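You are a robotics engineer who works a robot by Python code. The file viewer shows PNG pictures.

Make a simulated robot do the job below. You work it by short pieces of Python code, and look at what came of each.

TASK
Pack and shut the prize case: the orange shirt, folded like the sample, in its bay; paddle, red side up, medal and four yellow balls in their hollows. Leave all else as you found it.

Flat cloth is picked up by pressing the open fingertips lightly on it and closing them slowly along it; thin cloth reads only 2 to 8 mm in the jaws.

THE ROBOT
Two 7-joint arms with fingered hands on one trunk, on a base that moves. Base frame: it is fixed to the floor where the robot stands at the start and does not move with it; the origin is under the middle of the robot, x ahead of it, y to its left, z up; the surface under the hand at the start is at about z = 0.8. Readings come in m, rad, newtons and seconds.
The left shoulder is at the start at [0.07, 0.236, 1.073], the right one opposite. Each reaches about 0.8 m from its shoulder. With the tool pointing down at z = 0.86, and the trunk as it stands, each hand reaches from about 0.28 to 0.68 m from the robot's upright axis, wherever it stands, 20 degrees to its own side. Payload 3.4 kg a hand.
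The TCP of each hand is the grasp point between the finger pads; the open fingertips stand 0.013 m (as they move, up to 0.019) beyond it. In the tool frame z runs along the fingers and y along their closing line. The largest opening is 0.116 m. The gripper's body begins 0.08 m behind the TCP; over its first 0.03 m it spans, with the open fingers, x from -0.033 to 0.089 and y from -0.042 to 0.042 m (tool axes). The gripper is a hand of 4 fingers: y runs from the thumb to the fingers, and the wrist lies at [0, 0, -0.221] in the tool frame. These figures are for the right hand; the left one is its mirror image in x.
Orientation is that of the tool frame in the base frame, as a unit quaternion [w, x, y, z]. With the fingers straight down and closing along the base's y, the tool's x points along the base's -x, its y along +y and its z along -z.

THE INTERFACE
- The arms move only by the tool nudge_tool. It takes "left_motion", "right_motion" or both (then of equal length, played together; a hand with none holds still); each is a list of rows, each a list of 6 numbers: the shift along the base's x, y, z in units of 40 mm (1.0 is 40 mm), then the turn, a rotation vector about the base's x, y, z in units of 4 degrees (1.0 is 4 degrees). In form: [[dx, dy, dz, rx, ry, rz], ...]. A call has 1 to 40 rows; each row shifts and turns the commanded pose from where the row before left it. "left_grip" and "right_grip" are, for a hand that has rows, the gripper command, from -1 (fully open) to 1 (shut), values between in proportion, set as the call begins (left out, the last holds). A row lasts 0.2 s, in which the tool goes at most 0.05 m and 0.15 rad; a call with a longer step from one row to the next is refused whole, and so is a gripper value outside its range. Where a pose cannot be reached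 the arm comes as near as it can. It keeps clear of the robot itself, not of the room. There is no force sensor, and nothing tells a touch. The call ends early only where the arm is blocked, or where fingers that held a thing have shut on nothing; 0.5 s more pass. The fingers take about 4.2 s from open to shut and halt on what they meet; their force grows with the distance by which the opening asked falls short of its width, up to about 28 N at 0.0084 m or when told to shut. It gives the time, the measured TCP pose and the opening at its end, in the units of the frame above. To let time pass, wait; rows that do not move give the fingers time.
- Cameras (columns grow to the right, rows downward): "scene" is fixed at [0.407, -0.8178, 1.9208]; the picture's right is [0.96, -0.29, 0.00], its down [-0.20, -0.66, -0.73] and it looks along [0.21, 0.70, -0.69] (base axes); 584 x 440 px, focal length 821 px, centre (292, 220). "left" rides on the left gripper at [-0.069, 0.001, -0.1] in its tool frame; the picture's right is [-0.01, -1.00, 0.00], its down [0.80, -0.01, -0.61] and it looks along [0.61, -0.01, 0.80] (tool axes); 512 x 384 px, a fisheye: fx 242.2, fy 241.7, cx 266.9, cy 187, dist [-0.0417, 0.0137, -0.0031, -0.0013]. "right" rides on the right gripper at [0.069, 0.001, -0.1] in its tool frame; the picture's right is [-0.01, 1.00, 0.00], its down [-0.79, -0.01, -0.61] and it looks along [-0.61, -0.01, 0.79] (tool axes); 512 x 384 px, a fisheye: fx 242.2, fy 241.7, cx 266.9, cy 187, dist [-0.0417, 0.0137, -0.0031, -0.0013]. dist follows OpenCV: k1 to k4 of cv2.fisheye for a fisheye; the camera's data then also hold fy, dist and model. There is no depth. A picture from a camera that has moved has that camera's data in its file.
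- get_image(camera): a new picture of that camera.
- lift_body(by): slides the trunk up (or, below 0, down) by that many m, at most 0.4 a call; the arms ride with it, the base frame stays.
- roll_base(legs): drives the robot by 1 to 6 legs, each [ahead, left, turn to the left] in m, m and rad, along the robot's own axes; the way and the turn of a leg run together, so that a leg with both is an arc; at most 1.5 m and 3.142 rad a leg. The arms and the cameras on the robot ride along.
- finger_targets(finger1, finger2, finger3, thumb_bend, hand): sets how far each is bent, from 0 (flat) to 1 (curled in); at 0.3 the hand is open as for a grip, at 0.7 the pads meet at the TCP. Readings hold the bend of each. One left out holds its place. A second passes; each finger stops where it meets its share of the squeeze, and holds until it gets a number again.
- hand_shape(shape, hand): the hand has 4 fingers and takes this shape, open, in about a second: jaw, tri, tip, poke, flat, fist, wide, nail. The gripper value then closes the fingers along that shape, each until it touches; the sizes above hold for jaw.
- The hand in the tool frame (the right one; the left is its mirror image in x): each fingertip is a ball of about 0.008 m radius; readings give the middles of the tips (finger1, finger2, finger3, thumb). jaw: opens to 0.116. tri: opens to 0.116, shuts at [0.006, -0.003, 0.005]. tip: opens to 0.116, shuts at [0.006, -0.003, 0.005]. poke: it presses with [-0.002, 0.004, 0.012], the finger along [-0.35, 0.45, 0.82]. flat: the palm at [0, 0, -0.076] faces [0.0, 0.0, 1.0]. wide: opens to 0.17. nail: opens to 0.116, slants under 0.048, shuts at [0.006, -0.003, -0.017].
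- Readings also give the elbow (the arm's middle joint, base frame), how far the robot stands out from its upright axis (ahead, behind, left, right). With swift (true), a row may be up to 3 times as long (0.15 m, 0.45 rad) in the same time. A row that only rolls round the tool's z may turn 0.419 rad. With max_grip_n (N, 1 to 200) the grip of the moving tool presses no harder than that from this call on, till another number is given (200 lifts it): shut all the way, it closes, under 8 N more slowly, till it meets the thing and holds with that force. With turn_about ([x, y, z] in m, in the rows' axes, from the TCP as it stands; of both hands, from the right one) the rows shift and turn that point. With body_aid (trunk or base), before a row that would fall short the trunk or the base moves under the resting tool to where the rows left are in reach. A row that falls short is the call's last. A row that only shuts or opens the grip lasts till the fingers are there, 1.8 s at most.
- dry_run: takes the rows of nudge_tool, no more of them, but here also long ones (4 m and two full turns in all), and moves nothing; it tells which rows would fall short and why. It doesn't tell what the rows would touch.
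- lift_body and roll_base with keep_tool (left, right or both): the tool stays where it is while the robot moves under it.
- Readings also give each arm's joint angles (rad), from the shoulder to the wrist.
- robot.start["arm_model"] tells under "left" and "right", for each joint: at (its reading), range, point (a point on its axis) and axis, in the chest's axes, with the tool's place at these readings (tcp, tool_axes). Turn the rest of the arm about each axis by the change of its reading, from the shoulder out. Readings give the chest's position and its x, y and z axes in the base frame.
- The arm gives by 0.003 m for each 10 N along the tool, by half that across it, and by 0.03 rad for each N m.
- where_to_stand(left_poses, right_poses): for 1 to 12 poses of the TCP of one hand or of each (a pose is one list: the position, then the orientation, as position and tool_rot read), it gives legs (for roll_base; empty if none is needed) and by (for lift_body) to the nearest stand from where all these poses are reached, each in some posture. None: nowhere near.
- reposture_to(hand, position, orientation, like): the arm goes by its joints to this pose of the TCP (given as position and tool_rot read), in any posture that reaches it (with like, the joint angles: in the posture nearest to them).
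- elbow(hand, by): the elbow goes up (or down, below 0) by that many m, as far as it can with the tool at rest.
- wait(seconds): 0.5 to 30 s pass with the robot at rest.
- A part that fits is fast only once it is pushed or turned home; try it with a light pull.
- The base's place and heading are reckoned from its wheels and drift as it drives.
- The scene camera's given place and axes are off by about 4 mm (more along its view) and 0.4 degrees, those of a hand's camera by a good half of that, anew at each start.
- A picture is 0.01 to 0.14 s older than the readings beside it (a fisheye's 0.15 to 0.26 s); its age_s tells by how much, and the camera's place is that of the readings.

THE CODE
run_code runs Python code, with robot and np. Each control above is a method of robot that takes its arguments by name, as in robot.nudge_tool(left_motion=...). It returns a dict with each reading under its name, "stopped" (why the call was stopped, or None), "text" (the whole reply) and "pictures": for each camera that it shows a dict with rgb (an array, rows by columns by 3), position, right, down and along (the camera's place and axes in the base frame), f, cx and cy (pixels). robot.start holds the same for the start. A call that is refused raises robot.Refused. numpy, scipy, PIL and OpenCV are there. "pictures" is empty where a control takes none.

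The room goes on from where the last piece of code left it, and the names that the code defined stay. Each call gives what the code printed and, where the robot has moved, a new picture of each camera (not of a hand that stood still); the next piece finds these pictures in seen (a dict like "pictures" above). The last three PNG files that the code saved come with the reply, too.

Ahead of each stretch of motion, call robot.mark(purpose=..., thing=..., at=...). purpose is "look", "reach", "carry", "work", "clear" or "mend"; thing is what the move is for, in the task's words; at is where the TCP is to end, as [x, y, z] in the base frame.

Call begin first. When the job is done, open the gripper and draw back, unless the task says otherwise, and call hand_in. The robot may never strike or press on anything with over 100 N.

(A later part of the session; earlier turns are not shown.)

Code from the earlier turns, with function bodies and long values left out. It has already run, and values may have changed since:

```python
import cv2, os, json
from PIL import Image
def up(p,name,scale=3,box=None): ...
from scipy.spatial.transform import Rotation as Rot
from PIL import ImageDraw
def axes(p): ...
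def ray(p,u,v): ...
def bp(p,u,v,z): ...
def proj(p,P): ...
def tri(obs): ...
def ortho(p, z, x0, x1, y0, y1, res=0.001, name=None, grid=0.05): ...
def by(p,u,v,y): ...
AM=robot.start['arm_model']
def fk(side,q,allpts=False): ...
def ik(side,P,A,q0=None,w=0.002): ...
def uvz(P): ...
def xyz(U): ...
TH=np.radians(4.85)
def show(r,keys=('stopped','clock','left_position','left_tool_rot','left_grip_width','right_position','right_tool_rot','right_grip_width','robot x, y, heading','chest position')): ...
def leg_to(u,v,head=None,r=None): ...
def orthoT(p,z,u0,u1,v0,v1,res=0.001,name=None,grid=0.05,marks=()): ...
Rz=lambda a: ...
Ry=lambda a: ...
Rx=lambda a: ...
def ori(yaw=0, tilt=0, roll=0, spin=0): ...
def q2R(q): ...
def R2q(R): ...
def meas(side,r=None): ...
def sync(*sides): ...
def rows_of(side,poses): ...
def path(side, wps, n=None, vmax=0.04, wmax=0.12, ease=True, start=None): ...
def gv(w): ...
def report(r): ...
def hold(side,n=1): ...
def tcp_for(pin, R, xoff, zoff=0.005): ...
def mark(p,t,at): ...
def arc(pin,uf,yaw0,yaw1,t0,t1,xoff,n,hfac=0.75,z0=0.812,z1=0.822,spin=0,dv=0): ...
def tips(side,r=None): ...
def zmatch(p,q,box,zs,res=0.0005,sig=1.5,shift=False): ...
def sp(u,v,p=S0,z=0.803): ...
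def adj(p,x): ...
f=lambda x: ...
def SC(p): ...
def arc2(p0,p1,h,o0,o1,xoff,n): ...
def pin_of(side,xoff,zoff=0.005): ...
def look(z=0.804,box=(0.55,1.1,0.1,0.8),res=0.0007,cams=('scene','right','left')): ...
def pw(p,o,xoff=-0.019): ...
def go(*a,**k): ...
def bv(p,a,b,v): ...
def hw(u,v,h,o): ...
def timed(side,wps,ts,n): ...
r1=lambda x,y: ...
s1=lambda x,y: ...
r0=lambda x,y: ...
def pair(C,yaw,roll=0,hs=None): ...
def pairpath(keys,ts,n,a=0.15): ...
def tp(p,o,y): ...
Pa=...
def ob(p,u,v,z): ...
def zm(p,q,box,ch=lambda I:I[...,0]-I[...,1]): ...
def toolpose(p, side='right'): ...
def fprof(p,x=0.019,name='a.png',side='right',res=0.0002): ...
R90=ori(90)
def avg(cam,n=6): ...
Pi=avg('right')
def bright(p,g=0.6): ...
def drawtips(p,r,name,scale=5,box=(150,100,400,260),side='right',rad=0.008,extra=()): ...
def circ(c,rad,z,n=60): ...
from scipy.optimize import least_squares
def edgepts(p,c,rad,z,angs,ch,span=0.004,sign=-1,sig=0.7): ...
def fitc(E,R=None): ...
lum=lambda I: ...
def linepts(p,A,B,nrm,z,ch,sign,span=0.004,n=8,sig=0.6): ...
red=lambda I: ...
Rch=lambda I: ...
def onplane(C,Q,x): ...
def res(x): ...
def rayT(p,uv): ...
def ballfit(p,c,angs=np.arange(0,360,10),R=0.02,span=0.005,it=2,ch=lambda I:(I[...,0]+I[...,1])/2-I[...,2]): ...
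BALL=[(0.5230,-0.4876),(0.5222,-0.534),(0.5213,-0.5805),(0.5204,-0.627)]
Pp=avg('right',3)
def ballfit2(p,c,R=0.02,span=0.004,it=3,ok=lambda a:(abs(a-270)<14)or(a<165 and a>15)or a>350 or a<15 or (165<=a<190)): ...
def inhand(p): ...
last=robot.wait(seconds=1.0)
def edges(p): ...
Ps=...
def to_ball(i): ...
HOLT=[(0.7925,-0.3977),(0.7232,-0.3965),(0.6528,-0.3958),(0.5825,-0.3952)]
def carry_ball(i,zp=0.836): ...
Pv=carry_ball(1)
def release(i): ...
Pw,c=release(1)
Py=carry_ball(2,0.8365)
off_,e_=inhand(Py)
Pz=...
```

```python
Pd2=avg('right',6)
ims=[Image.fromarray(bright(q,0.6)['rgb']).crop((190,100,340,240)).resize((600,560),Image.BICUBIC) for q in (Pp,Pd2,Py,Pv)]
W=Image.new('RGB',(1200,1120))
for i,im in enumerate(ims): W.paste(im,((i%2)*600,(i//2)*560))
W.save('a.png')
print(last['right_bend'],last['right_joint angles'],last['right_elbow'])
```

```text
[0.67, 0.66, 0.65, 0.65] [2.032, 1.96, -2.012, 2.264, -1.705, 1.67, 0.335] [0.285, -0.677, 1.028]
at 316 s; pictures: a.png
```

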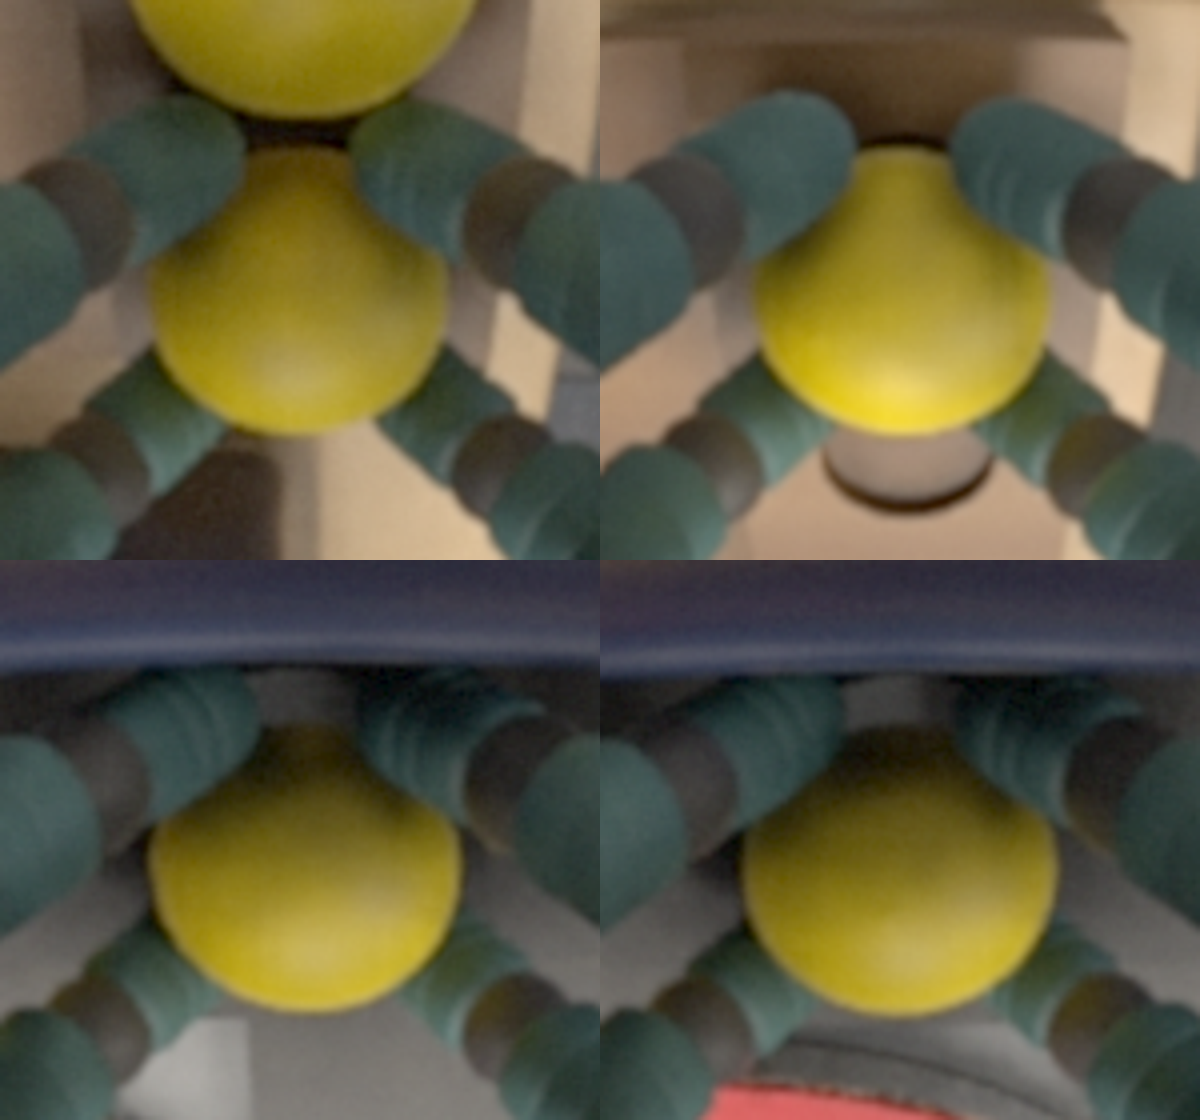

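```python
b=BALL[3];h=HOLT[3];zp=0.8368
mark('carry','yellow ball',[h[0],h[1],zp])
r=go(R=path('right',[([b[0]+0.003,b[1]+0.002,0.853],R90)],n=4))
p=avg('right',2);ed=edges(p);print(ed,r['right_fingertips'])
if ed[1]-ed[0]>70.5 and ed[3]>206 and r['right_grip_width']>0.0165:
    pp=path('right',[([0.54,-0.585,0.885],R90),([0.568,-0.47,0.902],R90),([0.58,-0.405,0.896],R90),([h[0],h[1],0.868],R90),([h[0],h[1],zp],R90)],n=17)
    d=go(R=pp,dry=True)
    assert 'every row is in reach' in d['text']
    r=go(R=pp)
    Pb2=avg('right',4);print(inhand(Pb2),edges(Pb2))
    drawtips(Pb2,last,'a.png',box=(100,40,450,330),scale=3,extra=[circ((0.5815,-0.393),0.02,0.82)])
```

```text
t=316.8 stopped=None
 left uvz [0.4992 0.1995 1.0006] err(mm) [-0.8 -0.5  0.6] rot err 0.0 w 0.0601
 right uvz [ 0.5245 -0.6244  0.8534] err(mm) [-1.  -0.4  0.4] rot err 0.3 w 0.0178
(230.12, 302.01, 137.38, 207.94) [[0.0183, 0.0138, 0.0023], [-0.0183, 0.0143, 0.0032], [-0.0189, -0.0144, 0.0034], [0.019, -0.0129, 0.0029]]
every row is in reach
right fingertips at the last pose, as now bent (base frame): [[0.6, -0.365, 0.834], [0.597, -0.327, 0.834], [0.626, -0.324, 0.834], [0.627, -0.362, 0.834]]
t=320.7 stopped=None
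 left uvz [0.4993 0.2002 1.0004] err(mm) [-0.7  0.2  0.4] rot err 0.1 w 0.0601
 right uvz [ 0.5811 -0.3949  0.8375] err(mm) [-1.1  0.4  0.7] rot err 0.3 w 0.0189
(array([ 0.0003, -0.0002, -0.0039]), 0.00019) (227.69, 303.46, 137.81, 207.62)
at 321 s; pictures: scene, right, a.png
```

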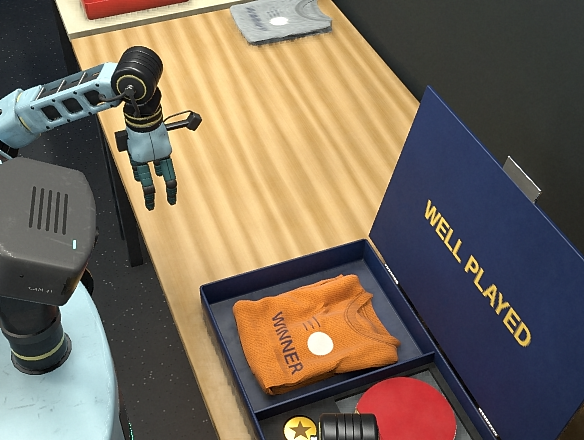

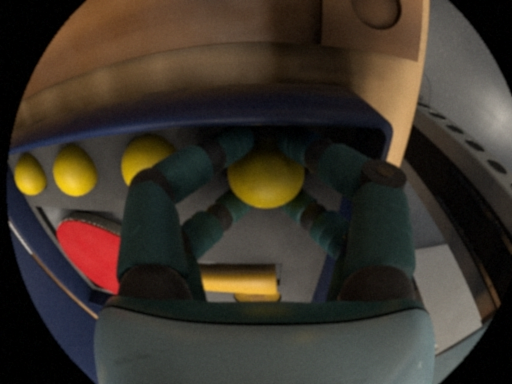

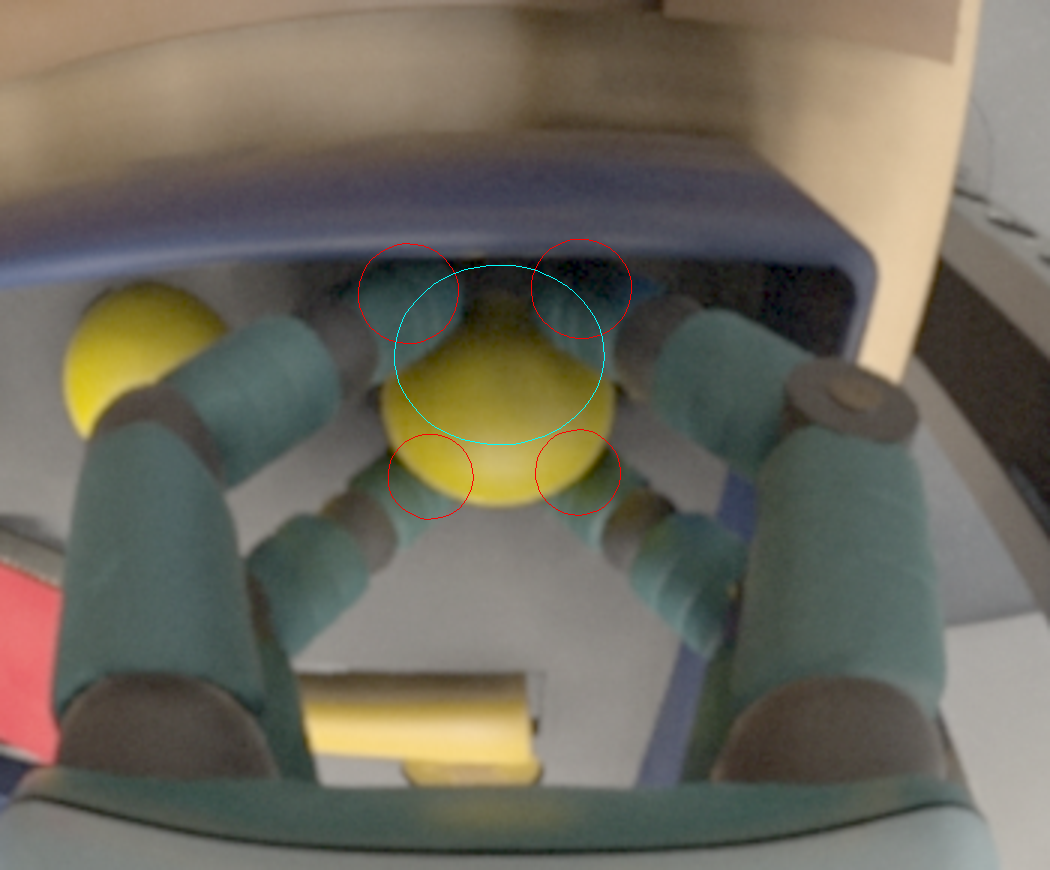

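```python
mark('clear','yellow ball',[h[0],h[1],zp])
r=go(R=hold('right',2),rw=0.033)
Pc2=avg('right',4)
print(ballfit2(Pc2,[0.581,-0.393,0.825],ok=lambda a:a<175 and a>5))
drawtips(Pc2,last,'a.png',box=(0,40,450,330),scale=2)
S2=avg('scene',12)
up(bright(S2,0.7),'b.png',10,(480,140,570,220))
up(bright(S2,0.7),'c.png',4,(340,70,584,440))
print(last['text'])
```

```text
t=321.8 stopped=None
 left uvz [0.4993 0.2001 1.0004] err(mm) [-0.7  0.1  0.4] rot err 0.1 w 0.0601
 right uvz [ 0.5809 -0.395   0.8374] err(mm) [-1.3  0.3  0.6] rot err 0.3 w 0.0341
(array([ 0.5812, -0.3949,  0.8245]), 0.0001)
clock: 321.8
left_position: [0.4806, 0.2416, 1.0004]
left_tool_rot: [0.0, -0.042, 0.999, -0.001]
left_grip_width: 0.0601
left_shape: jaw
left_bend: [0.5, 0.5, 0.49, 0.49]
left_fingertips: [[-0.0194, 0.0382, 0.0055], [0.0191, 0.0378, 0.004], [0.0197, -0.0389, 0.0037], [-0.0186, -0.0381, 0.0048]]
left_joint angles: [1.602, 1.833, -1.042, 2.255, -1.199, 2.0, -1.068]
left_elbow: [0.22, 0.327, 1.087]
right_position: [0.6122, -0.3445, 0.8374]
right_tool_rot: [0.001, 0.736, -0.678, -0.002]
right_grip_width: 0.0341
right_shape: jaw
right_bend: [0.58, 0.59, 0.59, 0.58]
right_fingertips: [[0.019, 0.025, 0.0053], [-0.0193, 0.0244, 0.0038], [-0.0197, -0.0243, 0.0046], [0.0188, -0.0251, 0.0051]]
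right_joint angles: [1.929, 1.063, -1.997, 2.297, -1.513, 1.372, 1.192]
right_elbow: [0.497, -0.622, 1.117]
right joints allow a turn about the tool's z of: [1.745, -4.189]
trunk travel left (down, up): [-0.58, 0.36]
robot x, y, heading: [0.2369, -0.1834, 0.084]
stands out: [0.42, 0.26, 0.57, 0.53]
chest position: [0.241, -0.179, 1.0735]
chest axes: [[0.9966, 0.0828, -0.0015], [-0.0828, 0.9966, -0.0005], [0.0015, 0.0007, 1.0]]
at 322 s; pictures: scene, right, a.png, b.png, c.png
```

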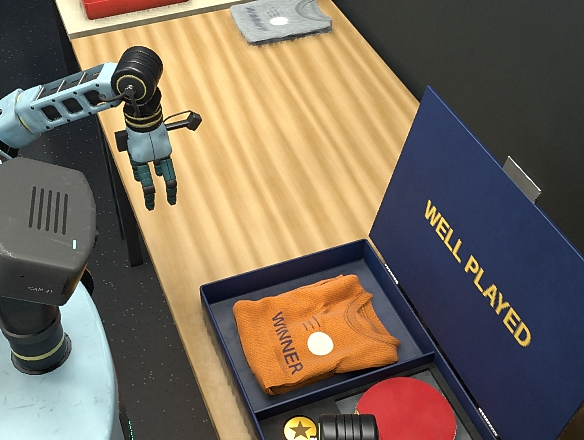

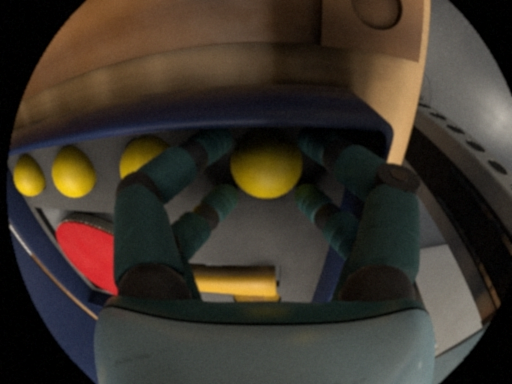

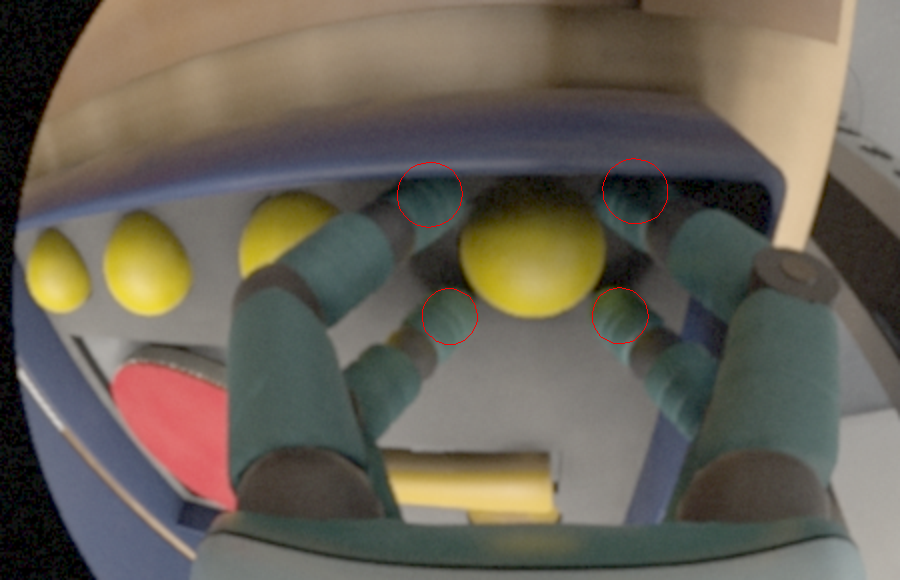

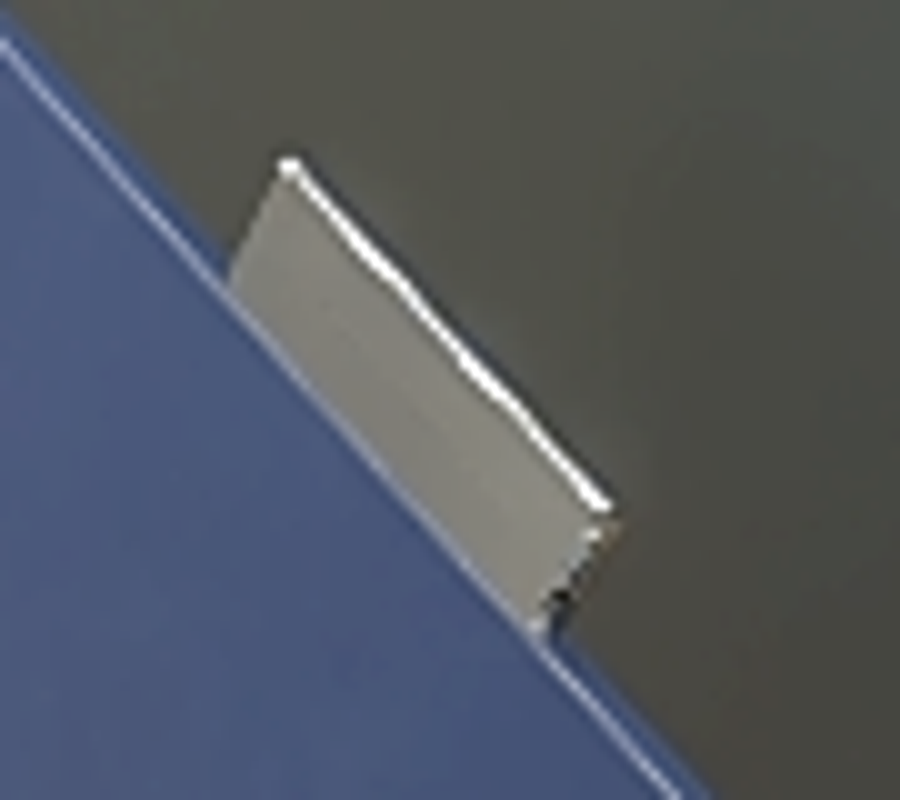

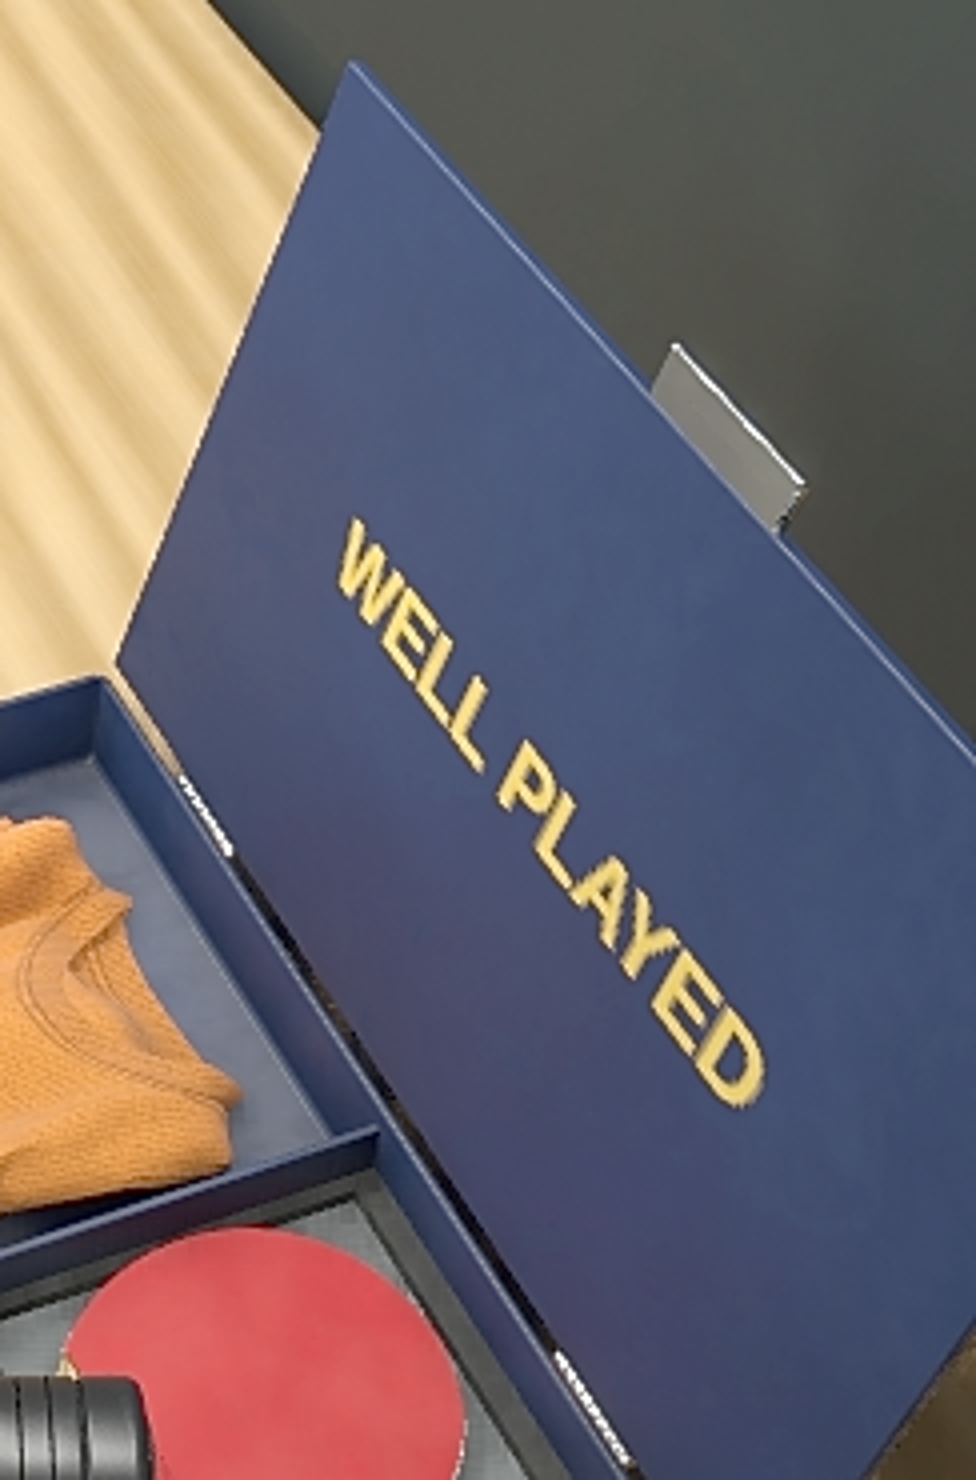

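```python
def sideview(p,v,u0,u1,z0,z1,res,name=None,grid=0.01,g=0.6):
    us=np.arange(u0,u1,res)+res/2;zz=np.arange(z1,z0,-res)-res/2
    Z,U=np.meshgrid(zz,us,indexing='ij')
    uv=proj(p,xyz(np.stack([U,np.full_like(U,v),Z],-1))).astype(np.float32)
    im=cv2.remap(bright(p,g)['rgb'],uv[...,0]-0.5,uv[...,1]-0.5,cv2.INTER_CUBIC)
    I=Image.fromarray(im);D=ImageDraw.Draw(I,'RGBA')
    for x_ in np.arange(np.ceil(u0/grid)*grid,u1,grid):
        c=(x_-u0)/res;D.line([(c,0),(c,I.height)],fill=(0,255,255,60));D.text((c+2,2),'%.2f'%x_)
    for z in np.arange(np.ceil(z0/grid)*grid,z1,grid):
        c=(z1-z)/res;D.line([(0,c),(I.width,c)],fill=(0,255,255,60));D.text((2,c+2),'%.2f'%z)
    if name: I.save(name)
    return I
def sheet(ims,nc,name):
    w=max(i.width for i in ims);h=max(i.height for i in ims)
    W=Image.new('RGB',(w*nc,h*((len(ims)+nc-1)//nc)))
    for i,im in enumerate(ims): W.paste(im,((i%nc)*w,(i//nc)*h))
    W.save(name)
ims=[]
for q in (Pa,Ps,Pv,Pw,Pz,Pc2,Pi,SC(S2)):
    orthoT(bright(q,0.6),0.857,0.82,0.90,-0.38,-0.26,0.0003,'a.png',grid=0.01);ims.append(Image.open('a.png').copy());print(np.round(uvz(q['position']),4))
sheet(ims,3,'a.png')
```

```text
[ 0.5563 -0.3528  1.036 ]
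[ 0.7928 -0.4662  0.9726]
[ 0.7219 -0.4654  0.9369]
[ 0.7219 -0.4654  0.9375]
[ 0.6511 -0.4646  0.9379]
[ 0.5806 -0.4643  0.9381]
[ 0.6082 -0.5716  0.9957]
[ 0.3372 -0.85    1.9183]
at 322 s; pictures: a.png
```

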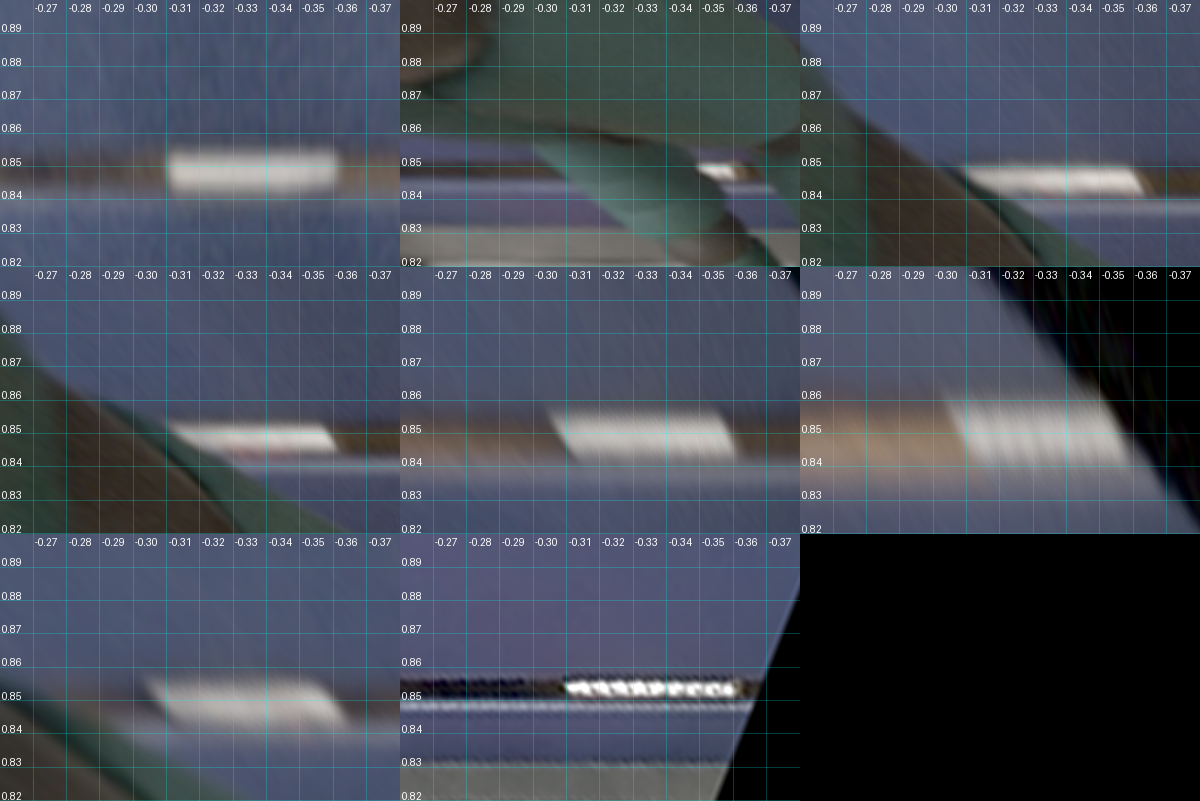

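```python
Q=SC(S2)
def atv(p,px,py,v):
    C,d=ray(p,px,py);C=uvz(C);d=uvz(d);t=(v-C[1])/d[1];return C+t*d
def atz(p,px,py,z):
    C,d=ray(p,px,py);C=uvz(C);d=uvz(d);t=(z-C[2])/d[2];return C+t*d
# case far-left top corner, lid lower-left corner, lid top-left corner
cc=atz(Q,340+104/4,70+677/4,0.855);print('case corner',cc)
ll=atz(Q,340+117/4,70+661/4,0.8605);print('lid low corner',ll)
hl=[atz(Q,340+a/4,70+b_/4,0.857) for a,b_ in ((180,776),(233,855),(556,1352),(631,1463))];print('hinge ends',np.round(hl,4),'mid',np.mean([h_[1] for h_ in hl]))
vm=np.mean([h_[1] for h_ in hl])
for v in (ll[1]-0.002,ll[1],ll[1]+0.002):
    t=atv(Q,340+350/4,70+64/4,v);d=t[[0,2]]-[0.8535,0.857];print(v,t,np.hypot(*d),np.degrees(np.arctan2(d[1],-d[0])))
for hw in (0.039,0.04,0.041):
    for px,py,sg in ((480+28.3,140+16.6,1),(480+60.5,140+51.5,-1),(480+22.7,140+28.5,1),(480+53.8,140+63.3,-1)):
        t=atv(Q,px,py,vm+sg*hw);d=t[[0,2]]-[0.8535,0.857];print(hw,np.round(t,4),round(np.hypot(*d),4),round(np.degrees(np.arctan2(d[1],-d[0])),2))
print('near-left corner',atz(Q,200.5,287,0.855))
print(np.round(AM['right']['range'],2));print(np.round(AM['right']['point'],3))
```

```text
case corner [0.8509 0.0784 0.855 ]
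lid low corner [0.8582 0.0806 0.8605]
hinge ends [[ 0.8546  0.0086  0.857 ]
 [ 0.8551 -0.0417  0.857 ]
 [ 0.8538 -0.3098  0.857 ]
 [ 0.8546 -0.361   0.857 ]] mid -0.17595469950481754
0.07863303716490355 [0.9378 0.0786 1.1674] 0.3216555445641752 105.19836426707475
0.08063303716490355 [0.9391 0.0806 1.1658] 0.3204384617214292 105.49735822610717
0.08263303716490356 [0.9404 0.0826 1.1642] 0.3192301714582525 105.79862383309084
0.039 [ 0.946  -0.137   1.1852] 0.341 105.74
0.039 [ 0.9465 -0.215   1.1846] 0.3405 105.85
0.039 [ 0.941 -0.137  1.165] 0.3202 105.86
0.039 [ 0.9406 -0.215   1.1652] 0.3202 105.79
0.04 [ 0.9468 -0.136   1.1842] 0.3403 105.92
0.04 [ 0.9455 -0.216   1.1857] 0.3414 105.64
0.04 [ 0.9419 -0.136   1.164 ] 0.3194 106.06
0.04 [ 0.9397 -0.216   1.1664] 0.3211 105.56
0.041 [ 0.9477 -0.135   1.1832] 0.3395 106.11
0.041 [ 0.9446 -0.217   1.1869] 0.3422 105.43
0.041 [ 0.9427 -0.135   1.1629] 0.3187 106.26
0.041 [ 0.9387 -0.217   1.1675] 0.322 105.35
near-left corner [0.5368 0.0797 0.855 ]
[[-1.15  2.97]
 [-0.4   2.57]
 [-2.57  2.57]
 [ 0.03  2.51]
 [-2.86  2.86]
 [-2.01  2.01]
 [-3.    3.  ]]
[[ 0.067 -0.169  0.   ]
 [ 0.067 -0.236  0.   ]
 [ 0.117 -0.26   0.061]
 [ 0.251 -0.295  0.196]
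 [ 0.333 -0.291  0.256]
 [ 0.511 -0.236  0.344]
 [ 0.511 -0.236  0.29 ]]
at 322 s; pictures: none, as the robot has not moved
```

```python
H=np.array([0.8495,-0.176,0.857])
def lidpose(th,tau,r0=0.3285,noff=0.002,H_=None,beta=0):
    H_=H if H_ is None else H_
    t=np.radians(th);er=np.array([-np.cos(t),0,np.sin(t)]);n=np.array([np.sin(t),0,np.cos(t)])
    R=ori(0,tau,0,90)@Rot.from_rotvec([0,np.radians(beta),0]).as_matrix()
    return H_+r0*er+noff*n-R@np.array([0,0,0.004]),R
def tau_of(th,t0=15,t1=58): return t1+(t0-t1)*th/105.5
lo,hi=np.array(AM['right']['range']).T
def simarc(bu,bv,lift,t0,t1,q0,verbose=False,yawb=0):
    q=np.array(q0);worst=0;mm=9;Cp=np.array([bu+0.004,bv+0.004,1.0735+lift]);Rb=Rz(yawb)
    for th in np.linspace(105.5,0,12):
        P,R=lidpose(th,tau_of(th,t0,t1))
        for _ in range(2): q,e,a=ik('right',Rb.T@(P-Cp),Rb.T@R,q,w=0.001)
        worst=max(worst,e);m=np.minimum(q-lo,hi-q);mm=min(mm,m.min())
        pts=fk('right',q,True)[2]
        if verbose: print(round(th),np.round(q,2),round(e,4),'elbow',np.round(Rb@pts[3]+Cp,2),'wrist',np.round(Rb@pts[5]+Cp,2))
    return round(worst,4),round(mm,2)
q0=np.array(last['right_joint angles'])
for bu,bv,lf in ((0.25,0.06,0.25),(0.27,0.06,0.3),(0.27,0.0,0.3),(0.27,0.06,0.2)):
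    print(bu,bv,lf,simarc(bu,bv,lf,18,55,q0,verbose=True))
poses=[]
for th in (105.5,90,70,50,30,15,0):
    P,R=lidpose(th,tau_of(th,18,55));Rb=Rz(np.degrees(TH))@R;qq=Rot.from_matrix(Rb).as_quat()
    poses.append([*map(float,xyz(P)),float(qq[3]),*map(float,qq[:3])])
print(robot.where_to_stand(right_poses=poses)['text'])
```

```text
106 [ 1.79  0.43 -1.84  0.82 -1.42  1.3   0.39] 0.0 elbow [ 0.58 -0.26  1.37] wrist [ 0.87 -0.18  1.39]
96 [ 1.9   0.7  -1.86  1.35 -1.53  1.25  0.65] 0.0 elbow [ 0.54 -0.33  1.39] wrist [ 0.8  -0.18  1.39]
86 [ 1.97  0.9  -1.88  1.72 -1.64  1.24  0.84] 0.0 elbow [ 0.5  -0.37  1.39] wrist [ 0.74 -0.18  1.39]
77 [ 2.01  1.08 -1.9   2.04 -1.77  1.25  0.99] 0.0 elbow [ 0.46 -0.4   1.38] wrist [ 0.67 -0.18  1.38]
67 [ 2.    1.25 -1.92  2.31 -1.92  1.26  1.13] 0.0 elbow [ 0.43 -0.42  1.36] wrist [ 0.61 -0.18  1.35]
58 [ 2.09  1.37 -2.1   2.51 -2.08  1.25  1.23] 0.0052 elbow [ 0.4  -0.43  1.35] wrist [ 0.56 -0.18  1.32]
48 [ 2.41  1.28 -2.57  2.51 -2.1   1.1   1.32] 0.0344 elbow [ 0.4  -0.43  1.38] wrist [ 0.55 -0.18  1.29]
38 [ 2.15  1.33 -2.57  2.51 -2.39  1.04  1.39] 0.0613 elbow [ 0.4  -0.43  1.35] wrist [ 0.54 -0.19  1.23]
29 [ 1.72  2.02 -2.57  2.51 -2.86  0.47  0.97] 0.0531 elbow [ 0.22 -0.43  1.28] wrist [ 0.44 -0.27  1.15]
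19 [ 1.6   2.14 -2.57  2.51 -2.86  0.36  0.83] 0.0418 elbow [ 0.19 -0.41  1.3 ] wrist [ 0.41 -0.28  1.13]
10 [ 1.54  2.13 -2.57  2.51 -2.86  0.38  0.83] 0.0586 elbow [ 0.19 -0.41  1.3 ] wrist [ 0.4  -0.28  1.13]
0 [ 1.51  1.95 -2.57  2.38 -2.86  0.3   0.94] 0.0786 elbow [ 0.23 -0.43  1.31] wrist [ 0.41 -0.29  1.1 ]
0.25 0.06 0.25 (np.float64(0.0786), np.float64(0.0))
106 [ 1.75  0.54 -1.88  1.05 -1.48  1.19  0.51] 0.0 elbow [ 0.59 -0.29  1.41] wrist [ 0.87 -0.18  1.39]
96 [ 1.85  0.77 -1.91  1.5  -1.61  1.16  0.74] 0.0 elbow [ 0.55 -0.34  1.42] wrist [ 0.8  -0.18  1.39]
86 [ 1.91  0.96 -1.93  1.84 -1.75  1.17  0.93] 0.0 elbow [ 0.51 -0.38  1.42] wrist [ 0.74 -0.18  1.39]
77 [ 1.93  1.13 -1.96  2.14 -1.91  1.18  1.08] 0.0 elbow [ 0.48 -0.41  1.41] wrist [ 0.67 -0.18  1.38]
67 [ 1.9   1.29 -2.    2.39 -2.1   1.2   1.22] 0.0 elbow [ 0.44 -0.43  1.4 ] wrist [ 0.61 -0.18  1.35]
58 [ 2.17  1.32 -2.4   2.51 -2.24  1.13  1.34] 0.0142 elbow [ 0.42 -0.43  1.41] wrist [ 0.57 -0.18  1.32]
48 [ 2.12  1.28 -2.57  2.51 -2.43  1.05  1.46] 0.0426 elbow [ 0.43 -0.43  1.4 ] wrist [ 0.56 -0.18  1.28]
38 [-0.83 -0.4   0.16  2.51 -2.86  0.91 -0.57] 0.0542 elbow [ 0.17 -0.07  1.18] wrist [ 0.45 -0.19  1.17]
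29 [-1.11 -0.4   0.11  2.51 -2.71  0.63 -0.7 ] 0.0205 elbow [ 0.13 -0.07  1.23] wrist [ 0.4  -0.18  1.15]
19 [-1.15 -0.4   0.14  2.42 -2.53  0.53 -0.86] 0.0037 elbow [ 0.12 -0.07  1.24] wrist [ 0.38 -0.18  1.12]
10 [-1.14 -0.14  0.08  2.17 -2.36  0.19 -0.87] 0.0 elbow [ 0.11 -0.13  1.23] wrist [ 0.35 -0.18  1.05]
0 [-1.02  0.11 -0.05  1.89 -2.33 -0.13 -0.73] 0.0 elbow [ 0.12 -0.2   1.21] wrist [ 0.34 -0.18  0.99]
0.27 0.06 0.3 (np.float64(0.0542), np.float64(0.0))
106 [ 1.75  0.41 -1.88  1.02 -1.49  1.2   0.61] 0.0 elbow [ 0.6  -0.32  1.41] wrist [ 0.87 -0.18  1.39]
96 [ 1.85  0.63 -1.91  1.48 -1.61  1.17  0.87] 0.0 elbow [ 0.57 -0.37  1.43] wrist [ 0.8  -0.18  1.39]
86 [ 1.91  0.79 -1.93  1.82 -1.75  1.18  1.08] 0.0 elbow [ 0.54 -0.41  1.43] wrist [ 0.74 -0.18  1.39]
77 [ 1.93  0.93 -1.96  2.12 -1.91  1.2   1.27] 0.0 elbow [ 0.52 -0.43  1.43] wrist [ 0.67 -0.18  1.38]
67 [ 1.92  1.03 -2.01  2.37 -2.1   1.24  1.45] 0.0 elbow [ 0.5  -0.45  1.42] wrist [ 0.61 -0.18  1.35]
58 [ 1.9   1.04 -2.12  2.51 -2.28  1.28  1.63] 0.0096 elbow [ 0.5  -0.45  1.41] wrist [ 0.56 -0.17  1.32]
48 [ 1.69  0.9  -2.12  2.51 -2.48  1.42  1.81] 0.034 elbow [ 0.53 -0.43  1.38] wrist [ 0.54 -0.15  1.28]
38 [ 1.63  0.51 -2.51  2.51 -2.86  1.63  2.37] 0.0393 elbow [ 0.59 -0.35  1.37] wrist [ 0.46 -0.14  1.19]
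29 [ 1.51  0.35 -2.57  2.51 -2.86  1.78  2.54] 0.0189 elbow [ 0.6  -0.31  1.33] wrist [ 0.41 -0.13  1.18]
19 [ 1.33  0.25 -2.57  2.38 -2.86  1.87  2.6 ] 0.0248 elbow [ 0.6  -0.29  1.29] wrist [ 0.39 -0.11  1.14]
10 [ 1.14  0.17 -2.57  2.15 -2.86  1.88  2.63] 0.0303 elbow [ 0.58 -0.26  1.24] wrist [ 0.38 -0.09  1.08]
0 [ 0.98  0.12 -2.57  1.89 -2.86  1.83  2.63] 0.0327 elbow [ 0.56 -0.25  1.2 ] wrist [ 0.38 -0.08  1.02]
0.27 0.0 0.3 (np.float64(0.0393), np.float64(0.0))
106 [ 1.9   0.49 -1.82  0.94 -1.41  1.38  0.43] 0.0 elbow [ 0.58 -0.28  1.35] wrist [ 0.87 -0.18  1.39]
96 [ 2.    0.74 -1.83  1.41 -1.49  1.36  0.66] 0.0 elbow [ 0.55 -0.34  1.36] wrist [ 0.8  -0.18  1.39]
86 [ 2.07  0.93 -1.84  1.76 -1.57  1.35  0.83] 0.0 elbow [ 0.51 -0.37  1.36] wrist [ 0.74 -0.18  1.39]
77 [ 2.11  1.11 -1.84  2.07 -1.66  1.36  0.97] 0.0 elbow [ 0.47 -0.4   1.34] wrist [ 0.67 -0.18  1.38]
67 [ 2.13  1.28 -1.85  2.35 -1.76  1.38  1.09] 0.0 elbow [ 0.43 -0.43  1.32] wrist [ 0.61 -0.18  1.35]
58 [ 2.45  1.36 -2.22  2.51 -1.79  1.32  1.16] 0.0116 elbow [ 0.41 -0.43  1.33] wrist [ 0.57 -0.18  1.33]
48 [ 2.7   1.28 -2.57  2.51 -1.73  1.22  1.17] 0.0409 elbow [ 0.4  -0.43  1.35] wrist [ 0.57 -0.18  1.31]
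38 [ 2.52  1.34 -2.57  2.51 -1.85  1.19  1.15] 0.0675 elbow [ 0.41 -0.43  1.32] wrist [ 0.58 -0.19  1.27]
29 [ 1.6   2.32 -2.57  2.51 -2.86  0.09  0.69] 0.0743 elbow [ 0.17 -0.38  1.24] wrist [ 0.41 -0.29  1.08]
19 [ 1.49  2.36 -2.57  2.51 -2.86  0.06  0.63] 0.0539 elbow [ 0.16 -0.38  1.26] wrist [ 0.38 -0.29  1.08]
10 [ 1.45  2.32 -2.57  2.51 -2.86  0.12  0.65] 0.049 elbow [ 0.16 -0.38  1.27] wrist [ 0.38 -0.29  1.07]
0 [ 1.45  2.25 -2.57  2.51 -2.86  0.23  0.7 ] 0.0675 elbow [ 0.18 -0.39  1.27] wrist [ 0.39 -0.29  1.07]
0.27 0.06 0.2 (np.float64(0.0743), np.float64(0.0))
legs: [[0.075, -0.075, 0.0], [0.0, 0.0, 0.524]]
by: 0.3
at 322 s; pictures: scene
```

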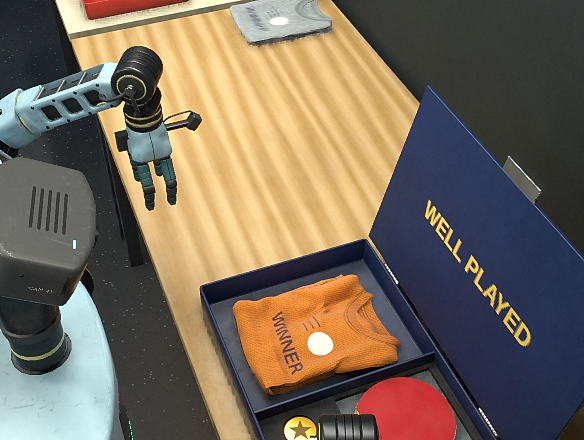

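```python
def ikm(P,A,q0):
    # IK that stays near q0 but keeps off the limits
    def f(q):
        p,a=fk('right',q);m=np.minimum(q-lo,hi-q)
        return np.r_[p-P,0.2*Rot.from_matrix(a@A.T).as_rotvec(),0.002*(q-q0),0.01*np.clip(0.35-m,0,None)]
    r=least_squares(f,np.clip(q0,lo+1e-3,hi-1e-3),bounds=(lo,hi));e=f(r.x)
    return r.x,np.linalg.norm(e[:6])
def sim2(bu,bv,yawb,lift,t0=18,t1=55,back=0.19,verbose=False):
    q=q0.copy();worst=0;mm=9;Rb=Rz(yawb)
    for k,th in enumerate([105.5,71,60,50,40,30,20,10,0]):
        Cp=np.array([bu+0.004-(back if k else 0),bv+0.004,1.0735+lift])
        P,R=lidpose(th,t0 if th>=71 else t1+(t0-t1)*th/71)
        for _ in range(3): q,e=ikm(Rb.T@(P-Cp),Rb.T@R,q)
        worst=max(worst,e);m=np.minimum(q-lo,hi-q);mm=min(mm,m.min())
        pts=fk('right',q,True)[2]
        if verbose: print(round(th),np.round(q,2),round(e,4),'elbow',np.round(Rb@pts[3]+Cp,2),'wrist',np.round(Rb@pts[5]+Cp,2))
    return round(float(worst),4),round(float(mm),2)
out=[]
for bu,bv,yb in ((0.22,-0.2,30),(0.24,-0.16,20),(0.25,-0.12,15),(0.29,-0.12,0),(0.26,0.0,0),(0.22,-0.14,22)):
    for lf in (0.15,0.25):
        print(bu,bv,yb,lf,sim2(bu,bv,yb,lf))
up(bright(S2,0.5),'a.png',3,(0,0,300,440))
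```

```text
0.22 -0.2 30 0.15 (0.0003, 0.09)
0.22 -0.2 30 0.25 (0.0003, 0.0)
0.24 -0.16 20 0.15 (0.0003, 0.06)
0.24 -0.16 20 0.25 (0.0025, 0.0)
0.25 -0.12 15 0.15 (0.0004, 0.0)
0.25 -0.12 15 0.25 (0.0147, 0.0)
0.29 -0.12 0 0.15 (0.0003, 0.05)
0.29 -0.12 0 0.25 (0.0112, 0.0)
0.26 0.0 0 0.15 (0.0327, 0.0)
0.26 0.0 0 0.25 (0.0484, 0.0)
0.22 -0.14 22 0.15 (0.0005, 0.0)
0.22 -0.14 22 0.25 (0.0109, 0.0)
at 322 s; pictures: a.png
```

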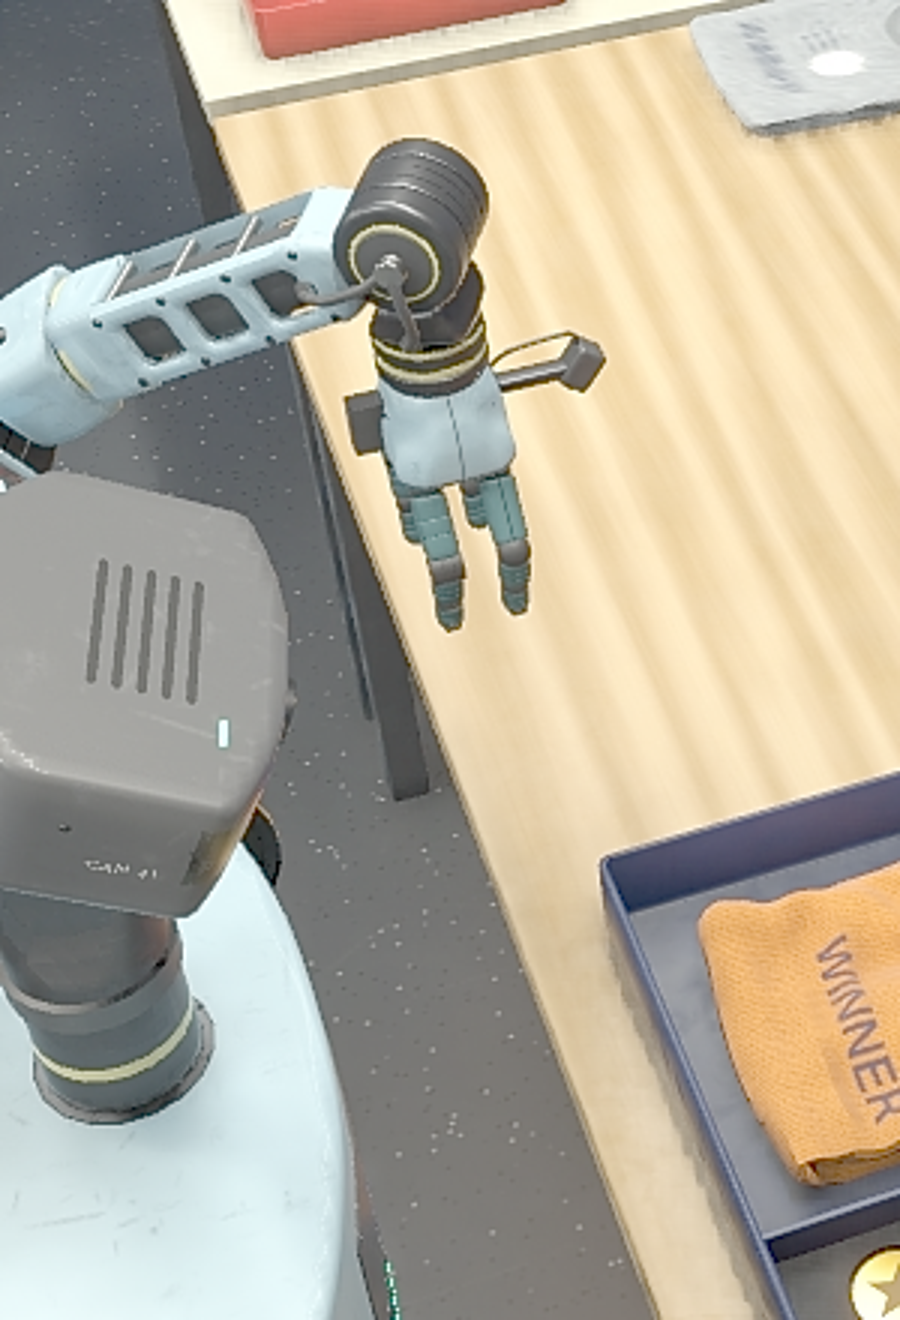

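```python
print(sim2(0.22,-0.2,30,0.15,verbose=True))
print(sim2(0.32,-0.2,0,0.15,verbose=True,back=0.2))
for args in ((0.25,-0.2,25,0.10),(0.25,-0.2,25,0.15),(0.27,-0.2,20,0.12),(0.25,-0.25,30,0.15),(0.28,-0.25,20,0.15)):
    print(args,[sim2(*args,t0=t0,t1=t1,back=bk) for t0,t1,bk in ((18,55,0.19),(22,48,0.19),(22,48,0.22))])
```

```text
106 [ 2.05  0.64 -1.9   1.01 -1.47  1.54  0.84] 0.0 elbow [ 0.66 -0.38  1.32] wrist [ 0.87 -0.18  1.39]
71 [ 2.05  0.67 -1.9   1.06 -1.47  1.53  0.87] 0.0 elbow [ 0.47 -0.39  1.32] wrist [ 0.67 -0.18  1.38]
60 [ 2.12  0.87 -1.93  1.57 -1.61  1.48  1.18] 0.0 elbow [ 0.46 -0.45  1.32] wrist [ 0.6  -0.18  1.35]
50 [ 2.12  0.97 -1.97  1.9  -1.76  1.46  1.43] 0.0 elbow [ 0.45 -0.47  1.31] wrist [ 0.53 -0.18  1.31]
40 [ 2.08  1.   -2.02  2.15 -1.95  1.46  1.68] 0.0 elbow [ 0.45 -0.48  1.3 ] wrist [ 0.47 -0.18  1.26]
30 [ 1.99  0.97 -2.1   2.31 -2.18  1.49  1.92] 0.0001 elbow [ 0.46 -0.47  1.28] wrist [ 0.42 -0.18  1.2 ]
20 [ 1.84  0.86 -2.2   2.36 -2.44  1.55  2.16] 0.0001 elbow [ 0.47 -0.44  1.26] wrist [ 0.38 -0.18  1.13]
10 [ 1.67  0.71 -2.3   2.3  -2.66  1.63  2.37] 0.0002 elbow [ 0.48 -0.4   1.23] wrist [ 0.35 -0.18  1.06]
0 [ 1.54  0.52 -2.44  2.14 -2.78  1.67  2.58] 0.0003 elbow [ 0.48 -0.35  1.19] wrist [ 0.34 -0.18  0.99]
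(0.0003, 0.09)
106 [ 1.93 -0.14 -1.65  0.63 -1.47  1.55  0.77] 0.0001 elbow [ 0.64 -0.37  1.32] wrist [ 0.87 -0.18  1.39]
71 [ 1.9  -0.16 -1.6   0.58 -1.53  1.56  0.74] 0.0002 elbow [ 0.44 -0.36  1.31] wrist [ 0.67 -0.18  1.38]
60 [ 1.91  0.14 -1.63  1.3  -1.62  1.49  1.16] 0.0 elbow [ 0.45 -0.44  1.31] wrist [ 0.6  -0.18  1.35]
50 [ 1.9   0.24 -1.67  1.66 -1.75  1.45  1.43] 0.0 elbow [ 0.45 -0.47  1.31] wrist [ 0.53 -0.18  1.31]
40 [ 1.88  0.27 -1.74  1.91 -1.92  1.44  1.69] 0.0 elbow [ 0.45 -0.48  1.3 ] wrist [ 0.47 -0.18  1.26]
30 [ 1.82  0.23 -1.84  2.06 -2.12  1.47  1.93] 0.0 elbow [ 0.46 -0.47  1.28] wrist [ 0.42 -0.18  1.2 ]
20 [ 1.73  0.13 -1.99  2.12 -2.34  1.53  2.14] 0.0 elbow [ 0.46 -0.44  1.26] wrist [ 0.38 -0.18  1.13]
10 [ 1.65 -0.01 -2.18  2.07 -2.51  1.57  2.35] 0.0 elbow [ 0.46 -0.4   1.23] wrist [ 0.35 -0.18  1.06]
0 [ 1.5  -0.14 -2.34  1.93 -2.67  1.61  2.47] 0.0001 elbow [ 0.46 -0.37  1.19] wrist [ 0.34 -0.18  0.99]
(0.0002, 0.19)
(0.25, -0.2, 25, 0.1) [(0.0002, 0.11), (0.0001, 0.13), (0.0001, 0.2)]
(0.25, -0.2, 25, 0.15) [(0.0002, 0.13), (0.0002, 0.17), (0.0002, 0.17)]
(0.27, -0.2, 20, 0.12) [(0.0001, 0.16), (0.0001, 0.18), (0.0001, 0.25)]
(0.25, -0.25, 30, 0.15) [(0.0001, 0.2), (0.0001, 0.25), (0.0001, 0.25)]
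(0.28, -0.25, 20, 0.15) [(0.0001, 0.23), (0.0, 0.31), (0.0, 0.31)]
at 322 s; pictures: none, as the robot has not moved
```

```python
print(sim2(0.28,-0.22,20,0.14,t0=20,t1=50,back=0.21))
mark('clear','yellow ball',[0.582,-0.395,0.977])
last=robot.lift_body(by=0.14);sync();report(last)
Pe2=avg('right',6);PL=avg('left',2)
up(bright(Pe2,0.75),'a.png',2.2)
up(bright(PL,0.75),'b.png',1.6)
orthoT(bright(Pe2,0.7),0.825,0.5,0.88,-0.47,-0.15,0.0004,'c.png',grid=0.05)
```

```text
(0.0001, 0.25)
t=324.1 stopped=None
 left uvz [0.4994 0.2002 1.1398] err(mm) [0. 0. 0.] rot err 0.0 w 0.0601
 right uvz [ 0.5813 -0.3951  0.9764] err(mm) [0. 0. 0.] rot err 0.0 w 0.0339
at 324 s; pictures: scene, right, left, a.png, b.png, c.png
```

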